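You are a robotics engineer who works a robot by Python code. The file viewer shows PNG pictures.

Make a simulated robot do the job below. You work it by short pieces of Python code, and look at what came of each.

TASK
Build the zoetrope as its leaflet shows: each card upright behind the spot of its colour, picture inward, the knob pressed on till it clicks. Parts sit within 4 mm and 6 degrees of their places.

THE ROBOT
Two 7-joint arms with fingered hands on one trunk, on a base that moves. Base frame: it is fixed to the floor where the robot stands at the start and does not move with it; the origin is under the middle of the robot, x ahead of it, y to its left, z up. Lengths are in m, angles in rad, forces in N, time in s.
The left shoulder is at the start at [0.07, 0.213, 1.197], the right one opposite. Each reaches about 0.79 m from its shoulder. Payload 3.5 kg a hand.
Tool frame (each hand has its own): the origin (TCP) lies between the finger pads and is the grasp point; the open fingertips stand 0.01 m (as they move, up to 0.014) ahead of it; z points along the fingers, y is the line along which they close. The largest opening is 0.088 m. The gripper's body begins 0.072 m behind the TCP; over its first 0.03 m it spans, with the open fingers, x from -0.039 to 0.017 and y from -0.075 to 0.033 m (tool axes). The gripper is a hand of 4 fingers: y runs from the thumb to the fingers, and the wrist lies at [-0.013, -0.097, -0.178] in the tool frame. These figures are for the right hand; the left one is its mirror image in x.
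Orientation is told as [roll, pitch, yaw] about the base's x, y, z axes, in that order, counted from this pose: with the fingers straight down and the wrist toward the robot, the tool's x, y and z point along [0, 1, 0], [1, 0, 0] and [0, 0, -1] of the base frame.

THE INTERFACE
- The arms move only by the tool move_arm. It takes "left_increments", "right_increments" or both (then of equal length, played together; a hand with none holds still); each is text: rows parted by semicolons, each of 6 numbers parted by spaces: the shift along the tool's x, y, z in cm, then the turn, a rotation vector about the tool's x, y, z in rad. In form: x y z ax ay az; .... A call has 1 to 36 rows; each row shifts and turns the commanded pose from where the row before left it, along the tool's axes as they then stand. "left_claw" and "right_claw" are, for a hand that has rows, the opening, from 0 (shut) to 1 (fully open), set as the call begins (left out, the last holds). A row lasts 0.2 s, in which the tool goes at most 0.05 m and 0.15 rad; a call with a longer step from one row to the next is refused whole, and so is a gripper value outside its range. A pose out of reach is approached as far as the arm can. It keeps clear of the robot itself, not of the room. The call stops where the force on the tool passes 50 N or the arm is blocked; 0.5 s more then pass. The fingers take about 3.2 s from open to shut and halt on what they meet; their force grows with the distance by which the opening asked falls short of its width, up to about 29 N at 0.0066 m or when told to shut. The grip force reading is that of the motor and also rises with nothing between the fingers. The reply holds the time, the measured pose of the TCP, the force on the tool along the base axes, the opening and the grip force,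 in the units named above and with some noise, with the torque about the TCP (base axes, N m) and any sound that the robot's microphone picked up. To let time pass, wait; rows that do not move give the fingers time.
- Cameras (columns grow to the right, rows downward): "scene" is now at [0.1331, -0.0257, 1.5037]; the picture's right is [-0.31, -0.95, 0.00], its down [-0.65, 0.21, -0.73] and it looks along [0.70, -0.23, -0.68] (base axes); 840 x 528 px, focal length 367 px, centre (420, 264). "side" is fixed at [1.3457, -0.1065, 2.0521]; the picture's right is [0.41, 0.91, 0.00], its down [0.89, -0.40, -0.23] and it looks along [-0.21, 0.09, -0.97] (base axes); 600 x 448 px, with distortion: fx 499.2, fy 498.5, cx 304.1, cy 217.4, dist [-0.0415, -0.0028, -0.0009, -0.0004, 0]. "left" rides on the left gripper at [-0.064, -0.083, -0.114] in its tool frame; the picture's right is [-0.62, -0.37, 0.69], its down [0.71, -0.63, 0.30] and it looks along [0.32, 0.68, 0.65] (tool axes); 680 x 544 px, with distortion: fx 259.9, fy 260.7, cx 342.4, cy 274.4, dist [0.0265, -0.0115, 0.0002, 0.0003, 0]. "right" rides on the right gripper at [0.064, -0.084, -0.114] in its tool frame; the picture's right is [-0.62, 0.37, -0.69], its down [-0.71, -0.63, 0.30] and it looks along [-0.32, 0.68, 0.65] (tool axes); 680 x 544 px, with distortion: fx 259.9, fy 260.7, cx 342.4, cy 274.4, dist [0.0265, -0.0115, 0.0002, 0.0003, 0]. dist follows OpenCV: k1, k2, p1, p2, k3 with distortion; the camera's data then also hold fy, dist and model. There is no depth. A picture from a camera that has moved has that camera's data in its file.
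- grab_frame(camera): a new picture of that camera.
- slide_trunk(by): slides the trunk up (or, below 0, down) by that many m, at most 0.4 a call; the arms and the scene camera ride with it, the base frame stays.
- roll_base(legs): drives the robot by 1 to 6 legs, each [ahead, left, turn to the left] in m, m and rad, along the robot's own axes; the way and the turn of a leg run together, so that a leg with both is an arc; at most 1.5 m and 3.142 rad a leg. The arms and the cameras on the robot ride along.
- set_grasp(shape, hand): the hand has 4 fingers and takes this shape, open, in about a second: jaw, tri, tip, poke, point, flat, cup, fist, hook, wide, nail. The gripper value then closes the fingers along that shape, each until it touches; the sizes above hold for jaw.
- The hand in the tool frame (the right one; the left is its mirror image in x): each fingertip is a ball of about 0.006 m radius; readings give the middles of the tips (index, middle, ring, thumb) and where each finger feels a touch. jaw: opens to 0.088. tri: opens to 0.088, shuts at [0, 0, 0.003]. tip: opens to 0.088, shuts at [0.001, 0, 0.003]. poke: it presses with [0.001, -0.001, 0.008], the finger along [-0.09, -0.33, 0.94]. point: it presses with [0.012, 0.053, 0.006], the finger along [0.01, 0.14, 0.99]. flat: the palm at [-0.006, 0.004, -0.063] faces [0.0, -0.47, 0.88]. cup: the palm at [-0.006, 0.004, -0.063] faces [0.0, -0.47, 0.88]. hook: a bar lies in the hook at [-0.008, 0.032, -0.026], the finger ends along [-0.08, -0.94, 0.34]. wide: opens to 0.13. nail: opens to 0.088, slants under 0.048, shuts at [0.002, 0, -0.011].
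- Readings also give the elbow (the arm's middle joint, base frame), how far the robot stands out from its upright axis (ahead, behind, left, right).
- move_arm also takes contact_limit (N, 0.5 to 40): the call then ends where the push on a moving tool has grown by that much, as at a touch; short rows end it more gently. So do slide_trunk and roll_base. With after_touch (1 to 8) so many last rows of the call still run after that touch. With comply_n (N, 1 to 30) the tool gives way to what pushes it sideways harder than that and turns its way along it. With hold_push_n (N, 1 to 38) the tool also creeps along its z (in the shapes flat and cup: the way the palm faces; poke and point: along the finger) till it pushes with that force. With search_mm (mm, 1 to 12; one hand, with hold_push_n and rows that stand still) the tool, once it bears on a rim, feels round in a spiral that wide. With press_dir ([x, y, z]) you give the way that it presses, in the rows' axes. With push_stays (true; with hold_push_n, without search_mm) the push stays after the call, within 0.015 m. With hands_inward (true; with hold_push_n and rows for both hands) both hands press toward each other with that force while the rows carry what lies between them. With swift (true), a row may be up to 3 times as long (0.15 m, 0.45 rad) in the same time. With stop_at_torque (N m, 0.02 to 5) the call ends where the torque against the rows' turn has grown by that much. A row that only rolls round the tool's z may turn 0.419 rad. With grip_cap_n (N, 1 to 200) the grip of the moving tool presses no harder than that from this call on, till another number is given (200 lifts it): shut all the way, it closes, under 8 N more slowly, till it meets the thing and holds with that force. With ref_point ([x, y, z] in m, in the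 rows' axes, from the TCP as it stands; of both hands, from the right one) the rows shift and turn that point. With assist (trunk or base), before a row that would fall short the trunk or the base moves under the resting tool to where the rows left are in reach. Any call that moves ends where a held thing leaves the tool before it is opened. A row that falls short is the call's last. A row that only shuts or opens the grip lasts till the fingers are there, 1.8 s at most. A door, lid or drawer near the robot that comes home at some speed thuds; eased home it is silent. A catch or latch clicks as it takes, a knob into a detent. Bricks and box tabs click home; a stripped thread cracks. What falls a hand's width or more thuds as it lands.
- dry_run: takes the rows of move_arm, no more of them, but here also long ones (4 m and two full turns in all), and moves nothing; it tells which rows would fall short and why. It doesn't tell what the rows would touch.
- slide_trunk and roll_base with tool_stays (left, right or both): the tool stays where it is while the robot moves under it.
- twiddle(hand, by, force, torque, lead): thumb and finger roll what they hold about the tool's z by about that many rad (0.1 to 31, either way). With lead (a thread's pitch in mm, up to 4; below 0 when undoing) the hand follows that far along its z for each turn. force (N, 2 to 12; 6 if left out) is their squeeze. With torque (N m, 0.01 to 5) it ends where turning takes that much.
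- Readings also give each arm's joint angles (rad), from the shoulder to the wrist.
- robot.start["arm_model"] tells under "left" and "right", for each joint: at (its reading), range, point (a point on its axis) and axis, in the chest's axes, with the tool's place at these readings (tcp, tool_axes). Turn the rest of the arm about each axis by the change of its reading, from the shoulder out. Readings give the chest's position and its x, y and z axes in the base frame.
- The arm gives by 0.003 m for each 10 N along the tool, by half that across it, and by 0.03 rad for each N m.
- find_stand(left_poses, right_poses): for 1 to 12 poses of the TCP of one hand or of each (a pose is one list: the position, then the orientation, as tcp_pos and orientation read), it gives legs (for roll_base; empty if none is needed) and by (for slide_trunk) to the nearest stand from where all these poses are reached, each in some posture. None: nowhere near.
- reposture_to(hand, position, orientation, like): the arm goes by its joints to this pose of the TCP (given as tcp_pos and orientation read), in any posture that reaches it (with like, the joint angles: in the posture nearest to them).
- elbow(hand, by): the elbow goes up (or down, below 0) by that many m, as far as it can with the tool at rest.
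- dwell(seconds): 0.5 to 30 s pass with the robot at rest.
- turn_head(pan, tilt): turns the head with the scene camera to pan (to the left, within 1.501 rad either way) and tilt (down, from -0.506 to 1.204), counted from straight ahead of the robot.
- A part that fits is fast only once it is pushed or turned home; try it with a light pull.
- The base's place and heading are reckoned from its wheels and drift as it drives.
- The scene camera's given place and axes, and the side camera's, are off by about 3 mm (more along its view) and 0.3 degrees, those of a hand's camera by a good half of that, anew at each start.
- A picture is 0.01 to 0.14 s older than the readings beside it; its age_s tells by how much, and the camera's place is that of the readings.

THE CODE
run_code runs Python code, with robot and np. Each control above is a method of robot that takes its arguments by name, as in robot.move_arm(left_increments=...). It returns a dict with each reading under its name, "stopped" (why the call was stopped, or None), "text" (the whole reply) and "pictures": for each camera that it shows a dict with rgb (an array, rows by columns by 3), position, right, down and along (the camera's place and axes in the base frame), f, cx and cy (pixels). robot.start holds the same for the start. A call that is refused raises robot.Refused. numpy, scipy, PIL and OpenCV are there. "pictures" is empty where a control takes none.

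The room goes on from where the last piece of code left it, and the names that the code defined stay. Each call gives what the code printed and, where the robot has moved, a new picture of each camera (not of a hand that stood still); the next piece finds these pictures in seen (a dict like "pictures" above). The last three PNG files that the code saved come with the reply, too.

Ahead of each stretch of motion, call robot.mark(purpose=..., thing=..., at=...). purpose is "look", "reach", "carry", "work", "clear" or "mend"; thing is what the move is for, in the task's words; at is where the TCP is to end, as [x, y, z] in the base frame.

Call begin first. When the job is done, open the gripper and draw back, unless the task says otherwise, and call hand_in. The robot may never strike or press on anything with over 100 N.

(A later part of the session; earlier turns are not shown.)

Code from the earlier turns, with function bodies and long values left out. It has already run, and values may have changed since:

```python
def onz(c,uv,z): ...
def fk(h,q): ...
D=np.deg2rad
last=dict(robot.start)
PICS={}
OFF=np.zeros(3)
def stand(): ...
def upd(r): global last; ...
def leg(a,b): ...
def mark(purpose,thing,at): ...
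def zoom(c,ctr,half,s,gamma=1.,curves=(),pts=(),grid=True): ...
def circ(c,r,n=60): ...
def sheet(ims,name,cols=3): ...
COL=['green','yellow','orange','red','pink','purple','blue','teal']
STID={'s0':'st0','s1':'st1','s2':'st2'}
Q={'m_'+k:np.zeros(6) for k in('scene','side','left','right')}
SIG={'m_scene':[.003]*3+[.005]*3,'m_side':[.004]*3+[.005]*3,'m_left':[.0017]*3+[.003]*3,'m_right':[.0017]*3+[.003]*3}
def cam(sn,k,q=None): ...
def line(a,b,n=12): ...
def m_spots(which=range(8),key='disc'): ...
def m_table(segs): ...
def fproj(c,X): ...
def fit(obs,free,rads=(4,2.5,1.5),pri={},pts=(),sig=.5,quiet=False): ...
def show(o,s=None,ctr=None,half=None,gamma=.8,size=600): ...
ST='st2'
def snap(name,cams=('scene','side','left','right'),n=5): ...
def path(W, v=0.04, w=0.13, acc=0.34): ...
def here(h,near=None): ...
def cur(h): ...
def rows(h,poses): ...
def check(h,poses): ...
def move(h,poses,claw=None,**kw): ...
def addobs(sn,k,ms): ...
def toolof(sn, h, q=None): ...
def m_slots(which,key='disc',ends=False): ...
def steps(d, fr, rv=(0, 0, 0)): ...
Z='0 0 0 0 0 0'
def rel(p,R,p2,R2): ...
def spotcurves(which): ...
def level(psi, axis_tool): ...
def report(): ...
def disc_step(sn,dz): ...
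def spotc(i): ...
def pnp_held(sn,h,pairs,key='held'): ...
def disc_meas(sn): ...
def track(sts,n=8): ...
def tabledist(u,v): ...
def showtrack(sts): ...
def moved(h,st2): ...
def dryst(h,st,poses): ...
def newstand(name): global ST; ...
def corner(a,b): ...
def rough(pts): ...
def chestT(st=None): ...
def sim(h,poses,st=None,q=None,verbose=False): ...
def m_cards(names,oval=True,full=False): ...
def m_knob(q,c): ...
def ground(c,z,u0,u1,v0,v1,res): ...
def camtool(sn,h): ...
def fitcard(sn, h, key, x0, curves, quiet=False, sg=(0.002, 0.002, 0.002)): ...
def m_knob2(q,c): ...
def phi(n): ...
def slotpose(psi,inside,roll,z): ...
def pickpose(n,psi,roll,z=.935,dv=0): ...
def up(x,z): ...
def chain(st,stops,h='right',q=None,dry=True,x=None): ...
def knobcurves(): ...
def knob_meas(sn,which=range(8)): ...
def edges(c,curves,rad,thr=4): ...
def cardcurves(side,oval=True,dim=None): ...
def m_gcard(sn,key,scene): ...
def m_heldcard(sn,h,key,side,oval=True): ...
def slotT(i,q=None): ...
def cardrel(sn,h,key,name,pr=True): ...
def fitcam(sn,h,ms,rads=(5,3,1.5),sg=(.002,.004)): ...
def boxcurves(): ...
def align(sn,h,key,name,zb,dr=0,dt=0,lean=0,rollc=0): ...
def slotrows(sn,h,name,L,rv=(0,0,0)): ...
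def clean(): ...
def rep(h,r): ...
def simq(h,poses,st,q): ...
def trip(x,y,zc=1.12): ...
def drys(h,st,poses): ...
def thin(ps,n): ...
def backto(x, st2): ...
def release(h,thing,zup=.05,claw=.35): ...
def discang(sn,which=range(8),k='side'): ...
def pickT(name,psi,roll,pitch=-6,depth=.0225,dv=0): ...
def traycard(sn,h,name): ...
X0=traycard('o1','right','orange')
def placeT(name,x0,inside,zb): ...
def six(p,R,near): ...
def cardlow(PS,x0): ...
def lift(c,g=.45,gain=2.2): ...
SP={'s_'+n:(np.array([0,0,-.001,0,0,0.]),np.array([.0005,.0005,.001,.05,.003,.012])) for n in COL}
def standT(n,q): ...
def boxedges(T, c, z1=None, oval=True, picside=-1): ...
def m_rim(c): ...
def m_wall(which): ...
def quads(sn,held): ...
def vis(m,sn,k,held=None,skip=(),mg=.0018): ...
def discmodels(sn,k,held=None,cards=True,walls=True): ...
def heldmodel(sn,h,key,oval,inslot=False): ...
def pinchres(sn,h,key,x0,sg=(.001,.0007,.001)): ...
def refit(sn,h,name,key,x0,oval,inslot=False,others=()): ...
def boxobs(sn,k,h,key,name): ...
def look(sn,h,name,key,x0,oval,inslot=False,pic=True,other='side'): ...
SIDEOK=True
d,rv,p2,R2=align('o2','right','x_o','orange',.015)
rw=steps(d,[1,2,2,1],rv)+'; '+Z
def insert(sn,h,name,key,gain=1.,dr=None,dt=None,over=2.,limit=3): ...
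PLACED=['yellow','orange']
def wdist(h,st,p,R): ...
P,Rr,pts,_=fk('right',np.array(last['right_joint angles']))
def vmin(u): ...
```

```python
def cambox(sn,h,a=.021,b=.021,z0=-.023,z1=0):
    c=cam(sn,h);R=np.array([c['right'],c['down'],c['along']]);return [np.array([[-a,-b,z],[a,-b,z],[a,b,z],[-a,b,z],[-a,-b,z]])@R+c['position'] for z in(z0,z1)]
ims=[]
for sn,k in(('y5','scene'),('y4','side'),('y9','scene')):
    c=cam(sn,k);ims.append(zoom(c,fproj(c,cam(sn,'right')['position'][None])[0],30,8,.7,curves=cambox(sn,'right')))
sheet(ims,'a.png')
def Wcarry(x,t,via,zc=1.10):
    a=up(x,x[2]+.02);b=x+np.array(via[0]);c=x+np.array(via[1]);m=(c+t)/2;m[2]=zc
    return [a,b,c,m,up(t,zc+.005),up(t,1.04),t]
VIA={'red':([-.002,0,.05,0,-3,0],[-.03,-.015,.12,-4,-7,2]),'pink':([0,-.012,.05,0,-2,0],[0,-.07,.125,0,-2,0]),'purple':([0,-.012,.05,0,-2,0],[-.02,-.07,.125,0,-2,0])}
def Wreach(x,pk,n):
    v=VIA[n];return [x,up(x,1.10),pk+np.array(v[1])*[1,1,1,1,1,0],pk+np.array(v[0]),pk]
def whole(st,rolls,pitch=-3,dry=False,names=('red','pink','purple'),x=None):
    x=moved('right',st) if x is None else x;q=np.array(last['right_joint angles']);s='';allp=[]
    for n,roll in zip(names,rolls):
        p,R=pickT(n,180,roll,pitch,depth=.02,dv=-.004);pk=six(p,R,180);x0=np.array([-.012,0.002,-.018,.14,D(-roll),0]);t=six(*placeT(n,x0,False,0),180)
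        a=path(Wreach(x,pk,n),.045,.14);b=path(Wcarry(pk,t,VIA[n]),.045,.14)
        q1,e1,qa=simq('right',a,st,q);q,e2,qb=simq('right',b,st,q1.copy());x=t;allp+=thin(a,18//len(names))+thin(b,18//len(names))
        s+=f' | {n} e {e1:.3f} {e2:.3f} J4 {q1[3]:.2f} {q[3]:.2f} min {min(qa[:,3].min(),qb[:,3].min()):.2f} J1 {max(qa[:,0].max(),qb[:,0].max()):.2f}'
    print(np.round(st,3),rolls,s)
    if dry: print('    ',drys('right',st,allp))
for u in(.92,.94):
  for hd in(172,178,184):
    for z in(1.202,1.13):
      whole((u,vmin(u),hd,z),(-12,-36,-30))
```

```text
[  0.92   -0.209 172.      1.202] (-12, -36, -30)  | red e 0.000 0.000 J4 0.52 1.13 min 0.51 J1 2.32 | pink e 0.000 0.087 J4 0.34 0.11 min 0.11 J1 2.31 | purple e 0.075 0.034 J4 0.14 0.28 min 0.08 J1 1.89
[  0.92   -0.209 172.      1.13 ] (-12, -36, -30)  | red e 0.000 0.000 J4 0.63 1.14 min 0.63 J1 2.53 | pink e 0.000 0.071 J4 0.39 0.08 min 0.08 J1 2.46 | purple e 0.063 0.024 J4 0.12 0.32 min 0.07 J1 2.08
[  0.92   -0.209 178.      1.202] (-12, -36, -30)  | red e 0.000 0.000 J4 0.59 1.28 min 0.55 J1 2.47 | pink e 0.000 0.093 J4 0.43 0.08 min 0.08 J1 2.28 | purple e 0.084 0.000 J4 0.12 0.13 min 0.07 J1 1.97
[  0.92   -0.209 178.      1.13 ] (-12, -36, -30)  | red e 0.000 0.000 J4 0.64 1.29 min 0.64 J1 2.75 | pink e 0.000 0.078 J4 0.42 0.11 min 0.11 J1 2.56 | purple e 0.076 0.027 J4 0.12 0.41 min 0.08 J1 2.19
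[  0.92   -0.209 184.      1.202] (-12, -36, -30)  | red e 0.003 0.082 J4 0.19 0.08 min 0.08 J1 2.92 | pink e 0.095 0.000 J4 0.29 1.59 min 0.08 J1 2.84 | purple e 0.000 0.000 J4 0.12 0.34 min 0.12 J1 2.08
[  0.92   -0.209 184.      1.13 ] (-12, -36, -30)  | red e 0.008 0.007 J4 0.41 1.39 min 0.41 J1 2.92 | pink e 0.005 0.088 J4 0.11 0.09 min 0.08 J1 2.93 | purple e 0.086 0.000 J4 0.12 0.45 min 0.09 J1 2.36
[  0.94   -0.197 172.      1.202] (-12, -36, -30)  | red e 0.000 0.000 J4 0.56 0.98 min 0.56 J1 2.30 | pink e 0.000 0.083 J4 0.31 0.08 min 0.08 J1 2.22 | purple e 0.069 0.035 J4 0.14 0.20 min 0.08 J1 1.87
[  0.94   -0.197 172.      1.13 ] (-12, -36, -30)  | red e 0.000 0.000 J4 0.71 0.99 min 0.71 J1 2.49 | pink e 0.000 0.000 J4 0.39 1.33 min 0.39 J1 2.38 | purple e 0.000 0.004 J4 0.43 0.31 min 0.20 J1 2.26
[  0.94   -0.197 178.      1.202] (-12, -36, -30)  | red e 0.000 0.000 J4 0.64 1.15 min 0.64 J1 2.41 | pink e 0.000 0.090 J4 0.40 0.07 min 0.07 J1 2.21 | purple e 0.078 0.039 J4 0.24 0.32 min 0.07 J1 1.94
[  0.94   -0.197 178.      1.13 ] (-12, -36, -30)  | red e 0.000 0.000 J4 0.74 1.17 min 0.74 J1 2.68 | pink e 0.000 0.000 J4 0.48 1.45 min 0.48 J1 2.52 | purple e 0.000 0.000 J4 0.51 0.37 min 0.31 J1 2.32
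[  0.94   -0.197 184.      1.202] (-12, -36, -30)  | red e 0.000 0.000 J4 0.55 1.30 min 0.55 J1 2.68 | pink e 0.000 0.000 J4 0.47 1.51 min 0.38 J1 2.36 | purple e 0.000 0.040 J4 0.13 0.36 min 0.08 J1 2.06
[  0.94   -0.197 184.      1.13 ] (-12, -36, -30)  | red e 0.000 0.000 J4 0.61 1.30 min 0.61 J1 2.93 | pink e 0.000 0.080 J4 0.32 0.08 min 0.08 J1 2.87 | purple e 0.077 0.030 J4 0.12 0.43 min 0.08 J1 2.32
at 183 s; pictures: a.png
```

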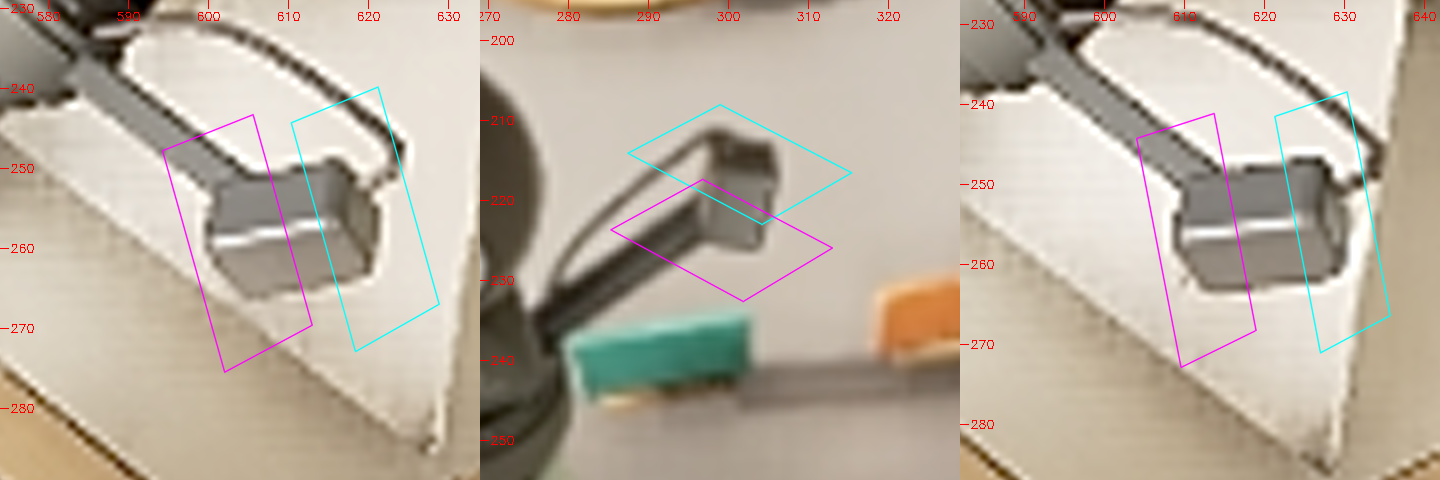

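```python
for u,v in((.94,-.197),(.955,-.197)):
  for hd in(175,178):
    for z in(1.13,1.09):
      st=(u,v,hd,z);x=moved('right',st);x[2]=max(x[2],1.0);whole(st,(-12,-37,-31),dry=True,x=x)
c=cam('o4','side');print([onz(c,uv,.8595) for uv in((163,335),(172,440))])
```

```text
[  0.94   -0.197 175.      1.13 ] (-12, -37, -31)  | red e 0.000 0.000 J4 0.73 1.08 min 0.73 J1 2.58 | pink e 0.000 0.000 J4 0.49 1.40 min 0.49 J1 2.44 | purple e 0.000 0.000 J4 0.55 0.33 min 0.26 J1 2.30
Traceback (most recent call last):
  File "code106", line 5, in <module>
    st=(u,v,hd,z);x=moved('right',st);x[2]=max(x[2],1.0);whole(st,(-12,-37,-31),dry=True,x=x)
                                                         ~~~~~^^^^^^^^^^^^^^^^^^^^^^^^^^^^^^^
  File "code105", line 22, in whole
    if dry: print('    ',drys('right',st,allp))
                         ~~~~^^^^^^^^^^^^^^^^^
  File "code89", line 4, in drys
    return robot.dry_run(**{h+'_increments':rows(h,ps)})['text'].split('\n')[0][:170]
           ~~~~~~~~~~~~~^^^^^^^^^^^^^^^^^^^^^^^^^^^^^^^^
Refused: row 36 goes too far
at 183 s; pictures: scene, side
```

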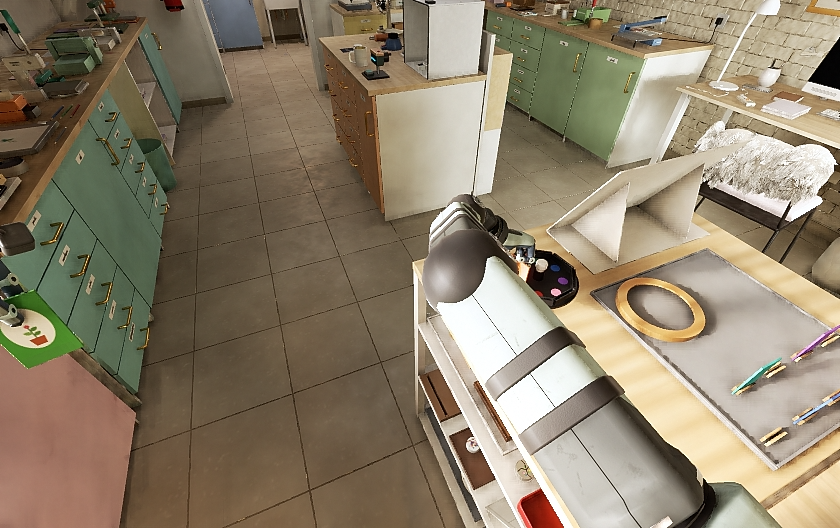

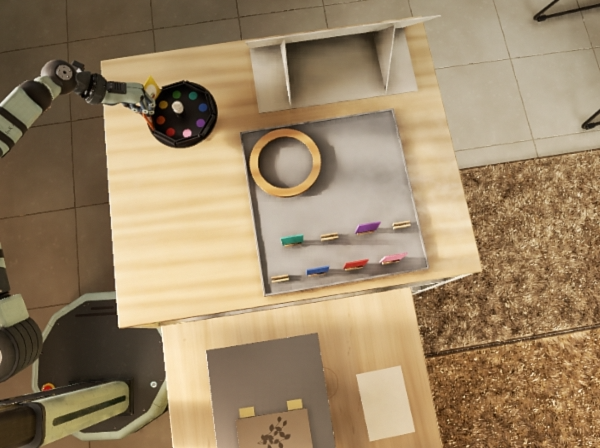

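```python
for u,v in((.94,-.197),):
  for hd in(176,179):
    for z in(1.13,1.09):
      st=(u,v,hd,z);x=moved('right',st);x[2]=max(x[2],1.0)
      whole(st,(-12,-37),dry=True,x=x,names=('red','pink'));whole(st,(-31,),dry=True,x=x,names=('purple',))
c=cam('o4','side');print([onz(c,uv,.8595) for uv in((163,335),(172,440))])
```

```text
[  0.94   -0.197 176.      1.13 ] (-12, -37)  | red e 0.000 0.000 J4 0.74 1.11 min 0.74 J1 2.61 | pink e 0.000 0.000 J4 0.50 1.42 min 0.50 J1 2.46
     every row is in reach
[  0.94   -0.197 176.      1.13 ] (-31,)  | purple e 0.000 0.000 J4 0.61 0.35 min 0.29 J1 2.38
     every row is in reach
[  0.94   -0.197 176.      1.09 ] (-12, -37)  | red e 0.000 0.000 J4 0.76 1.09 min 0.76 J1 2.72 | pink e 0.000 0.000 J4 0.55 1.41 min 0.55 J1 2.58
     every row is in reach
[  0.94   -0.197 176.      1.09 ] (-31,)  | purple e 0.000 0.000 J4 0.64 0.43 min 0.21 J1 2.47
     every row is in reach
[  0.94   -0.197 179.      1.13 ] (-12, -37)  | red e 0.000 0.000 J4 0.74 1.19 min 0.74 J1 2.72 | pink e 0.000 0.000 J4 0.52 1.48 min 0.52 J1 2.54
     every row is in reach
[  0.94   -0.197 179.      1.13 ] (-31,)  | purple e 0.000 0.000 J4 0.64 0.39 min 0.34 J1 2.43
     every row is in reach
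[  0.94   -0.197 179.      1.09 ] (-12, -37)  | red e 0.000 0.000 J4 0.76 1.17 min 0.76 J1 2.84 | pink e 0.000 0.000 J4 0.56 1.47 min 0.56 J1 2.67
     every row is in reach
[  0.94   -0.197 179.      1.09 ] (-31,)  | purple e 0.000 0.000 J4 0.67 0.42 min 0.30 J1 2.52
     every row is in reach
[array([0.7421, 0.1051, 0.8595]), array([0.9775, 0.103 , 0.8595])]
at 183 s; pictures: scene, side
```

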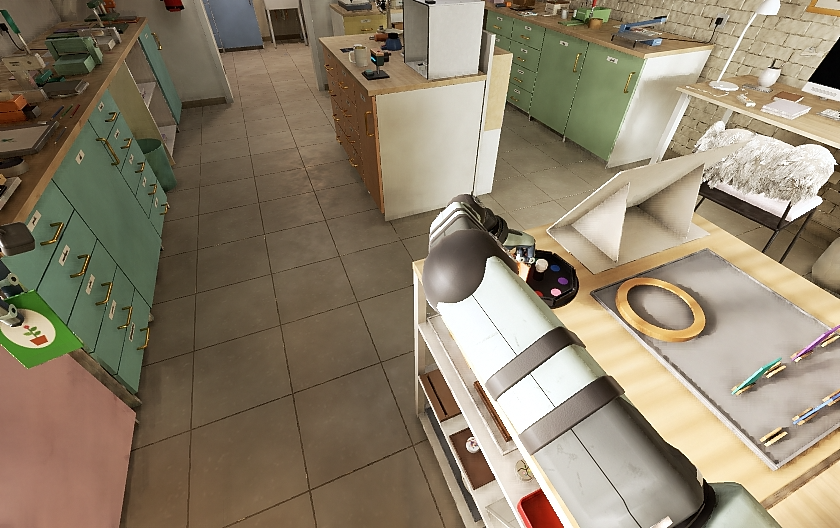

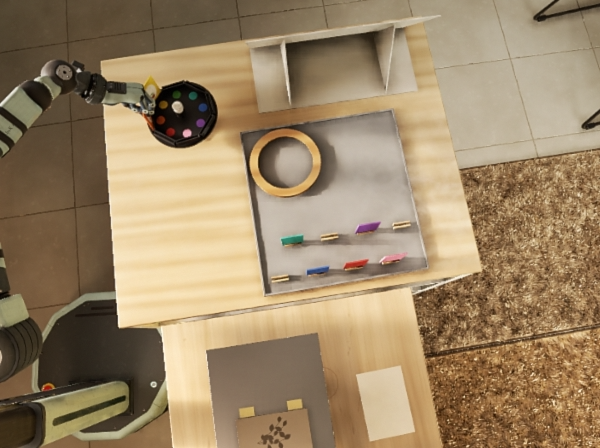

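```python
S9=(.94,-.196,178,1.12)
release('right','orange card',zup=.055)
snap('o5',('scene','side','right'))
pk=six(*pickT('red',180,-12,-6,depth=.022,dv=-.002),180);hv=backto(up(pk,.99),S9);x=here('right',100);print(hv)
P1=path([x,up(x,1.10),up((x+hv)/2,1.11),hv],v=.045,w=.14);check('right',P1)
assert 'every row' in robot.dry_run(right_increments=rows('right',P1))['text']
mark('reach','red card',up(pk,.99)[:3]);r=move('right',P1)
snap('o6',('scene','side','right'))
SM=(.874,-.258,176.5,1.2);showtrack([stand(),SM,S9])
```

```text
t 186.5 stop None at [  0.2354   0.1418   1.0361  94.2796 -16.2413  -9.2532] F [-0.0647 -0.5346 -0.5   ] mean None gap 0.0301 grip 0.0 
  q [1.953, -0.297, -0.696, 1.101, 0.182, -1.012, 1.08] touch None heard None
[  0.5406   0.4894   1.0723 178.2045 -12.      -6.    ]
rows 14 err 0.0002 margin 0.09 wd 0.546 leaflet [0.588 0.424 0.355 0.213 0.213] q [ 2.8   1.19 -1.25  0.63 -1.08 -0.66 -0.61] elbow [0.726 0.211 1.279]
every row is in reach
t 189.8 stop None at [  0.5398   0.4909   1.0697 178.4346 -11.5709  -5.9073] F [ 0.3351  0.2961 -0.5   ] mean None gap 0.0301 grip 0.1 
  q [2.817, 1.206, -1.23, 0.6, -1.075, -0.695, -0.614] touch None heard None
0.81 -0.28 175 gap 0.032 [ 0.28 -0.55  1.21] [0.55 0.5  1.07]
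0.83 -0.28 176 gap 0.032 [ 0.3  -0.54  1.21] [0.56 0.5  1.07]
0.84 -0.27 176 gap 0.032 [ 0.32 -0.54  1.21] [0.58 0.51 1.07]
0.86 -0.26 176 gap 0.034 [ 0.34 -0.54  1.21] [0.59 0.51 1.07]
0.87 -0.26 176 gap 0.036 [ 0.35 -0.53  1.21] [0.6  0.52 1.07]
0.89 -0.25 177 gap 0.034 [ 0.37 -0.52  1.21] [0.61 0.53 1.07]
0.90 -0.23 177 gap 0.032 [ 0.38 -0.51  1.21] [0.62 0.54 1.07]
0.91 -0.22 177 gap 0.031 [ 0.4  -0.5   1.21] [0.63 0.55 1.07]
0.93 -0.21 178 gap 0.032 [ 0.41 -0.49  1.21] [0.64 0.56 1.07]
0.94 -0.20 178 gap 0.026 [ 0.43 -0.48  1.21] [0.65 0.57 1.07]
at 190 s; pictures: scene, right, side
```

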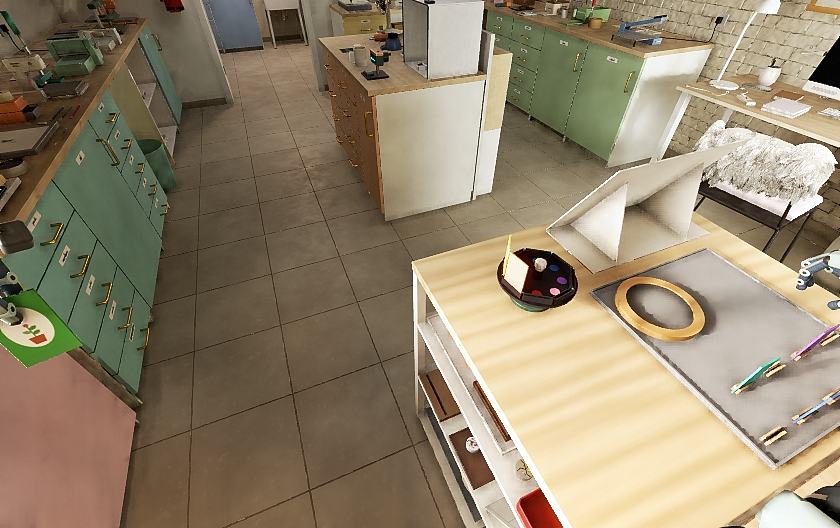

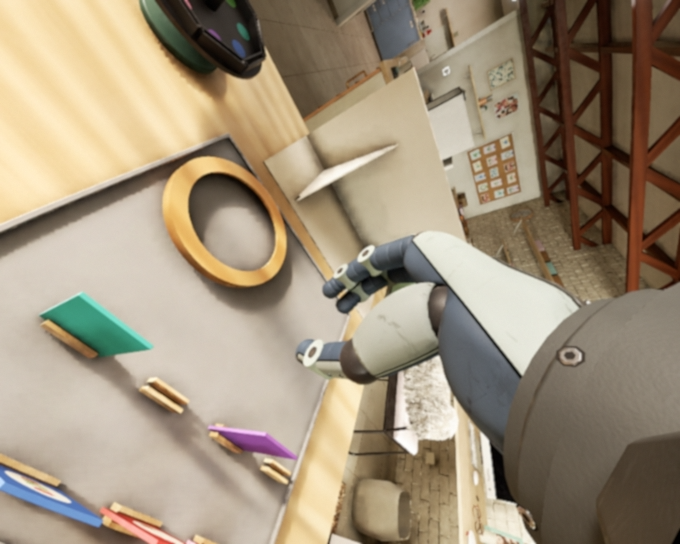

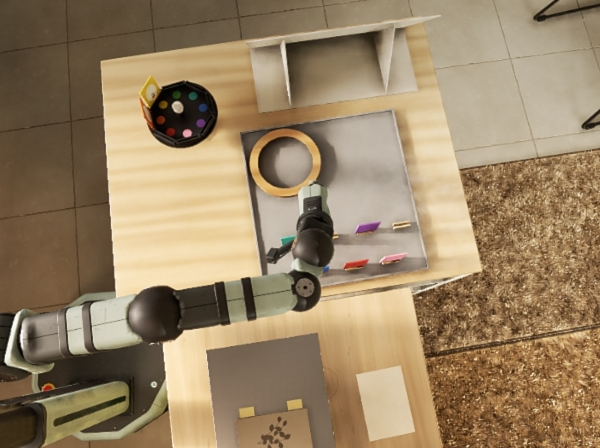

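```python
ims=[];C=[circ([S9[0],S9[1],.01],.27,40),line([.72,.104,.8595],[1.4,.104,.8595],10),line([.72,.104,0],[1.4,.104,0],10)];got=[]
for sn in PICS:
    for k in('scene','left','right'):
        if k in PICS[sn] and sn in STID:
            c=cam(sn,k);X=np.array([[1.15,-.15,.05]]);Y=X[0]-c['position']
            if Y@c['along']>.6*np.linalg.norm(Y):
                uv=fproj(c,X)[0];H,Wd=c['rgb'].shape[:2]
                if 40<uv[0]<Wd-40 and 40<uv[1]<H-40 and c['position'][1]<.15: got.append((sn,k,np.round(uv),np.round(c['position'],2)))
print(got)
for sn,k,uv,_ in got[::max(1,len(got)//4)][:4]: ims.append(zoom(cam(sn,k),uv,170,2,.7,curves=C))
if ims: sheet(ims,'a.png',2)
```

```text
[('s0', 'right', array([324., 269.]), array([-0.13, -0.02,  1.29]))]
at 190 s; pictures: a.png
```

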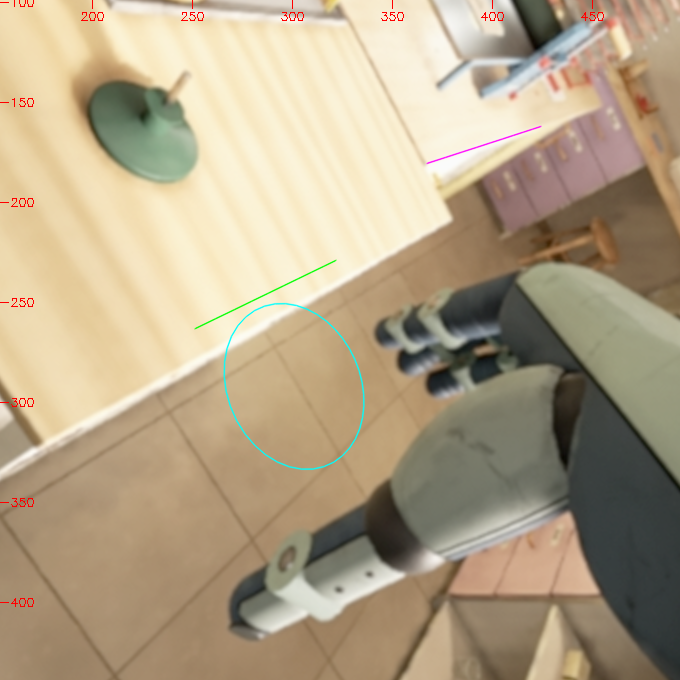

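```python
c1=cam('s0','right');c2=cam('o6','side');print(c2['position'])
for z in(.86,.82,.78,.75,.72): print(z,[np.round(onz(c1,uv,z)[:2],3) for uv in((368,191),(452,146))],[np.round(onz(c2,uv,z)[:2],3) for uv in((163,335),(172,440))])
sheet([zoom(c1,(405,170),60,6,1.5),zoom(c2,(130,360),80,4.5,.6,curves=[circ([stand()[0],stand()[1],z],.265,40) for z in(.1,.25)])],'a.png')
```

```text
[0.7759 0.4345 2.0572]
0.86 [array([0.688, 0.07 ]), array([2.206, 0.153])] [array([0.742, 0.105]), array([0.977, 0.103])]
0.82 [array([0.765, 0.078]), array([2.424, 0.169])] [array([0.741, 0.094]), array([0.984, 0.092])]
0.78 [array([0.841, 0.086]), array([2.641, 0.185])] [array([0.74 , 0.083]), array([0.991, 0.081])]
0.75 [array([0.898, 0.092]), array([2.805, 0.197])] [array([0.739, 0.075]), array([0.996, 0.073])]
0.72 [array([0.955, 0.098]), array([2.968, 0.209])] [array([0.738, 0.067]), array([1.001, 0.064])]
at 190 s; pictures: a.png
```

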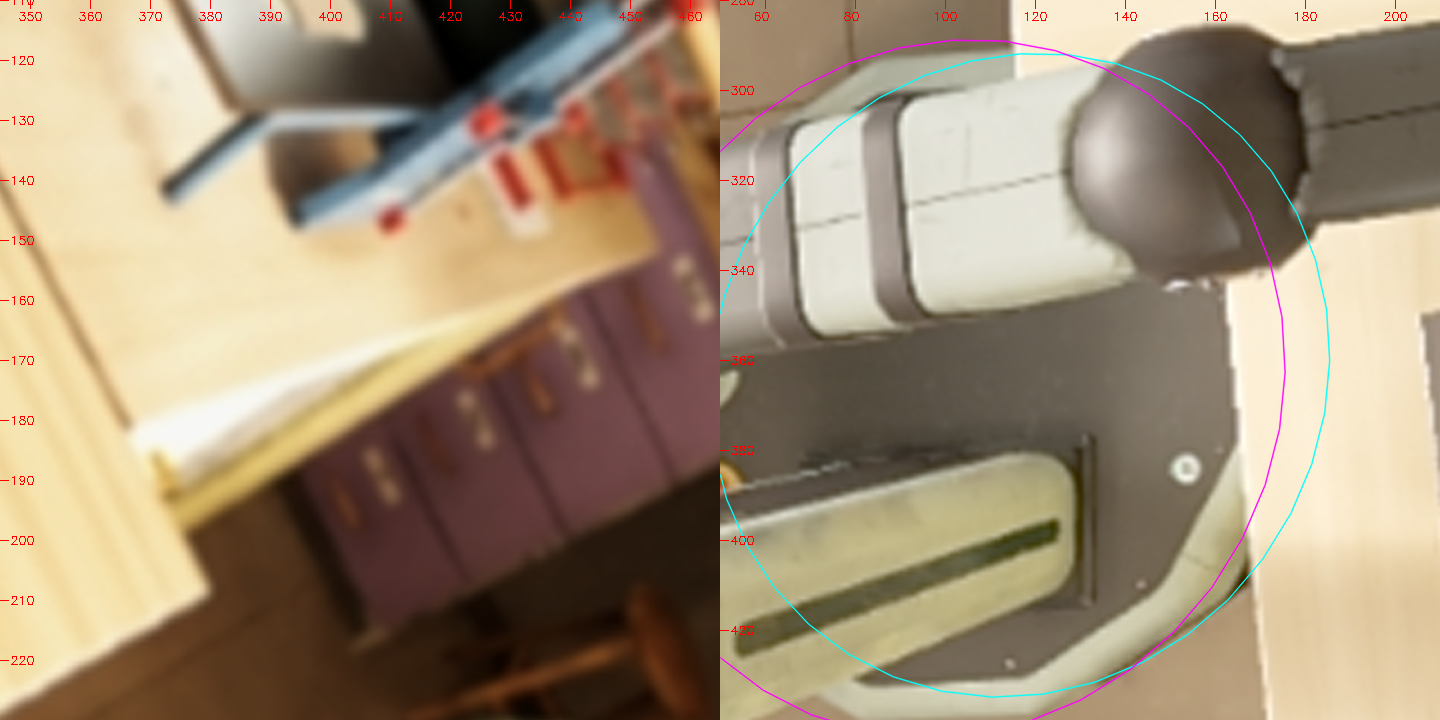

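```python
mark('reach','red card',up(pk,.99)[:3])
r=upd(robot.roll_base(legs=[leg(stand(),SM),leg(SM,S9)]));rep('right',r);print(stand())
assert r['stopped'] is None
r=upd(robot.slide_trunk(by=S9[3]-stand()[3]));rep('right',r);print(stand())
newstand('st9');snap('d0')
od=discang('d0')
o1=addobs('d0','scene',[m_table([('r',.02,.8),('f',.02,.25)])]+discmodels('d0','scene',cards=False))
fit([o1],[ST,'e_d0scene'],rads=(8,5,2.5,1.5))
o2=addobs('d0','right',[m_cards(['teal','blue','red'],oval=False)]);SIG['e_d0right']=[.002]*3+[.003]*3
fit([o1,o2],[ST,'e_d0scene','e_d0right'],rads=(6,4,2.5,1.5))
OFF[:]=Q[ST];print(stand(),here('right'),toolof('d0','right')[0])
sheet([show(o1,size=750),show(o2,size=750)],'a.png',2)
```

```text
t 192.2 stop None at [   0.6449    0.5753    1.0693 -178.8565  -11.6243   -6.084 ] F [-0.7022 -0.0833  0.3   ] mean None gap 0.0301 grip 0.1 
  q [2.812, 1.197, -1.237, 0.611, -1.077, -0.681, -0.614] touch None heard None
(np.float64(0.9339246176001821), np.float64(-0.1938700291366093), np.float64(178.24849040900264), 1.2015)
t 193.7 stop None at [   0.6457    0.5725    0.989  -178.8054  -11.6813   -6.0853] F [0.0452 0.219  0.3   ] mean None gap 0.0301 grip 0.1 
  q [2.817, 1.201, -1.236, 0.606, -1.075, -0.689, -0.614] touch None heard None
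(np.float64(0.9335894845430621), np.float64(-0.19416614707599406), np.float64(178.24849040900264), 1.1201)
disc [ 0.2215  0.214   0.9227 -2.9867] was -2.9833325785076243
d0/scene:155,0.09
st9 [-0.0028 -0.0127 -0.0149] +- [0.0014 0.0016 0.0021]
e_d0scene [ 0.      0.     -0.0002  0.0002 -0.0008 -0.    ] +- [0.0009 0.0009 0.0007 0.0011 0.0009 0.0012]
d0/scene:155,0.09 d0/right:53,0.18
st9 [-0.0027 -0.0131 -0.0141] +- [0.0012 0.0014 0.0017]
e_d0scene [-0.      0.     -0.0001  0.0002 -0.0008 -0.0003] +- [0.0008 0.0008 0.0007 0.001  0.0009 0.0011]
e_d0right [ 0.     -0.0001 -0.001   0.0007 -0.0016  0.0018] +- [0.0012 0.0011 0.0003 0.0018 0.0022 0.0018]
(np.float64(0.9351187228477198), np.float64(-0.19276312256761627), np.float64(178.29827136430424), 1.1201) [   0.6466    0.5736    0.989  -178.7557  -11.6813   -6.0853] [0.6464 0.5743 0.9885]
at 194 s; pictures: scene, right, left, side, a.png
```

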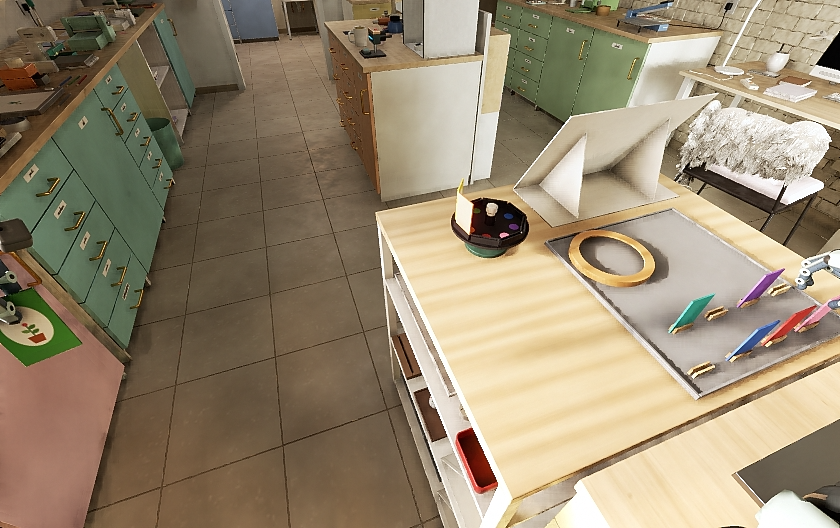

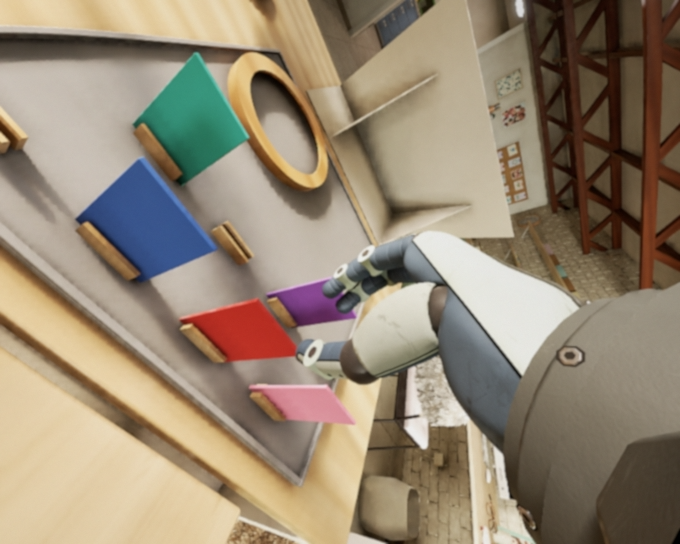

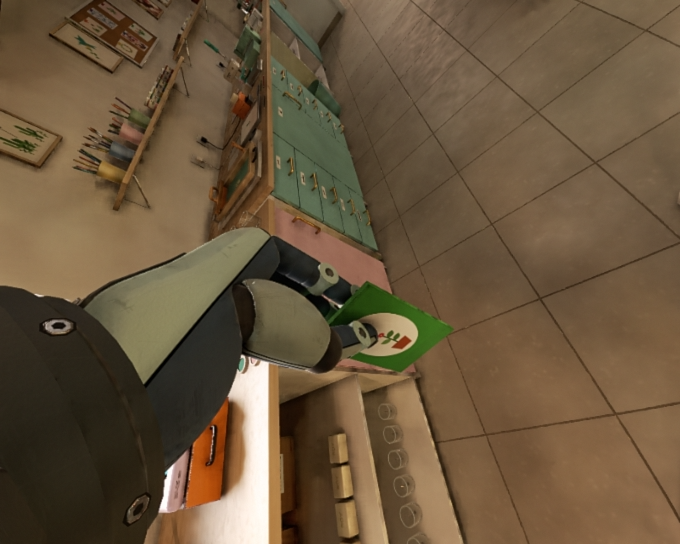

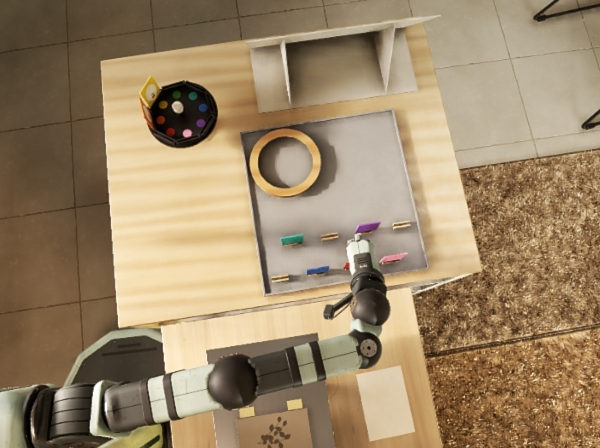

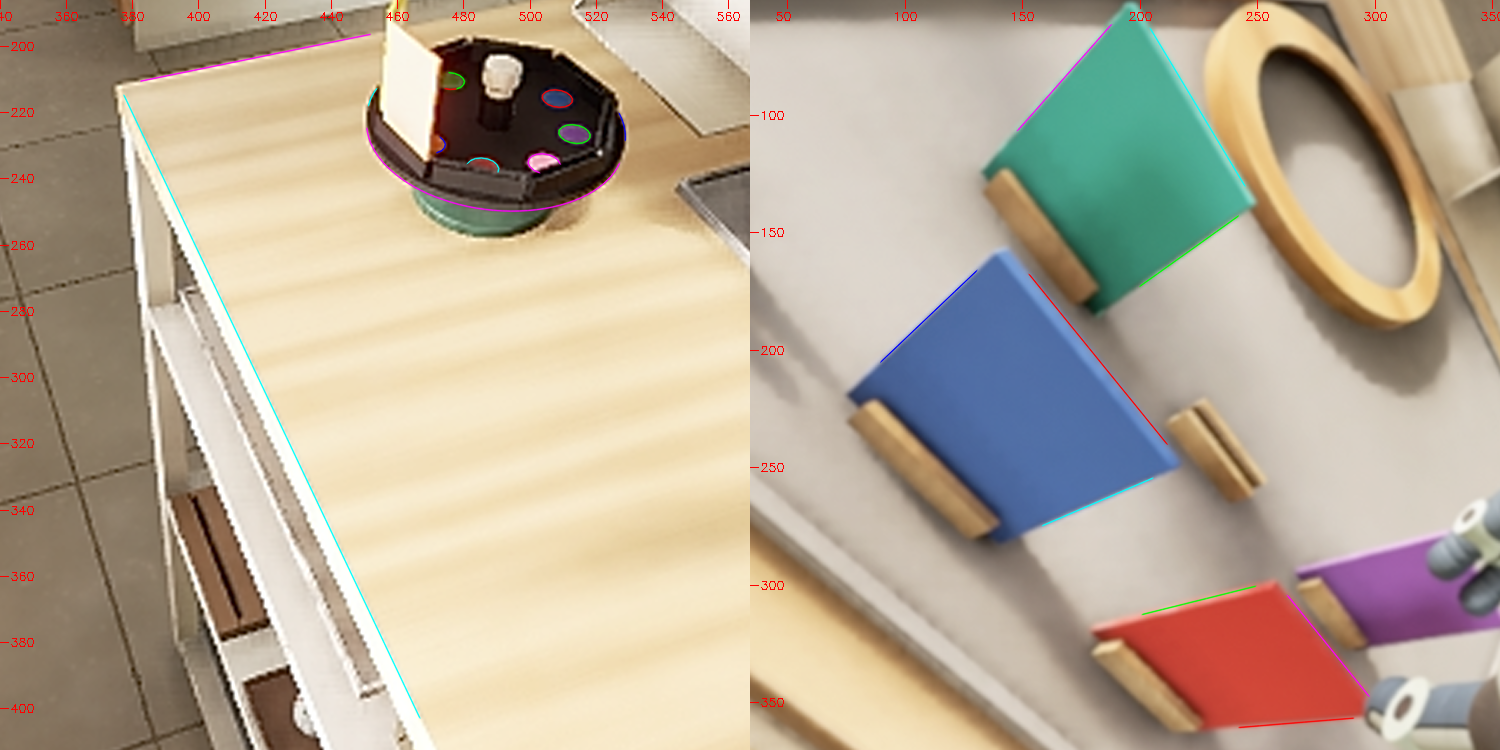

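```python
p2,R2=pickT('red',180,-12,-7,depth=.025,dv=-.001);d,rv=rel(*toolof('d0','right'),p2,R2);print(d,rv)
rw=steps(d,[1.5,3,3,2,1],rv);t=robot.dry_run(right_increments=rw)['text'].split('\n')[0];assert 'every row' in t,t
mark('reach','red card',p2);r=move('right',rw)
snap('d1',('scene','right'))
o2=fitcam('d1','right',[m_cards(['teal','blue','red'],oval=False,full=True)],rads=(4,3,1.5),sg=(.002,.003))
e=rel(*toolof('d1','right'),p2,R2);X0=traycard('d1','right','red');print(np.round(e[0]*1e3,1),e[1],X0)
if abs(e[0][1])<.002 and np.linalg.norm(e[0])<.005: r=move('right',Z,claw=0);print(r['right_fingertips'])
oA=addobs('o5','right',discmodels('o5','right'));SIG['e_o5right']=[.003]*3+[.003]*3;Q['e_o5right']=np.array([-.003,.001,0,-.003,0,0]);oB=('d0','side',discmodels('d0','side'));oC=addobs('d0','scene',discmodels('d0','scene'))
fit([oA,oB],['e_o5right','s_yellow','s_orange'],rads=(4,2.5,1.5),pri={k:SP[k] for k in('s_yellow','s_orange')})
sheet([show(o2,size=700)]+[show(o,size=700,gamma=.6) for o in(oA,oB,oC)],'a.png',2)
```

```text
[ 0.0146 -0.0078  0.0577] [-0.0165 -0.0054  0.0047]
t 195.9 stop None at [   0.6499    0.5701    0.9298 -179.0068  -11.8903   -6.9099] F [-0.5023 -0.4446 -0.2   ] mean None gap 0.0301 grip 0.1 
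  q [2.674, 1.232, -1.216, 0.724, -1.063, -0.497, -0.719] touch None heard None
d1/right:66,0.27
e_d1right [-0.     -0.0007 -0.0004  0.002  -0.0017  0.0007] +- [0.0002 0.0003 0.0002 0.0015 0.0017 0.0012]
[-2.3  1.7 -0.1] [-0.0035 -0.0003  0.0009] [-0.0085  0.0025 -0.0222  0.1181  0.2089  0.0134]
t 198.0 stop None at [   0.6496    0.57      0.9297 -178.9927  -11.7766   -6.907 ] F [-0.6378  0.4507 -0.4   ] mean [-0.1051  0.3549  0.06  ] gap 0.0001 grip 28.9 
  q [2.674, 1.232, -1.215, 0.724, -1.063, -0.497, -0.719] touch [[0.007, -0.0001, 0.0034], [-0.0065, -0.0002, 0.0028], None, [-0.0002, -0.0032, 0.0014]] heard None
[[0.0073, 0.0022, 0.0028], [-0.0065, 0.0022, 0.0024], [-0.0209, -0.0062, -0.0514], [-0.0002, -0.0065, 0.002]]
o5/right:291,0.20 d0/side:380,0.23
e_o5right [-0.0037  0.0012  0.0014 -0.0089 -0.0003 -0.001 ] +- [0.0004 0.0003 0.0004 0.0019 0.0017 0.0012]
s_yellow [-0.0006 -0.0003 -0.0033 -0.0178  0.0019 -0.0089] +- [0.0004 0.0002 0.0003 0.0055 0.0025 0.0063]
s_orange [-0.0005  0.0001 -0.0015 -0.0234 -0.0018  0.0064] +- [0.0003 0.0002 0.0003 0.0047 0.0026 0.004 ]
at 198 s; pictures: scene, right, side, a.png
```

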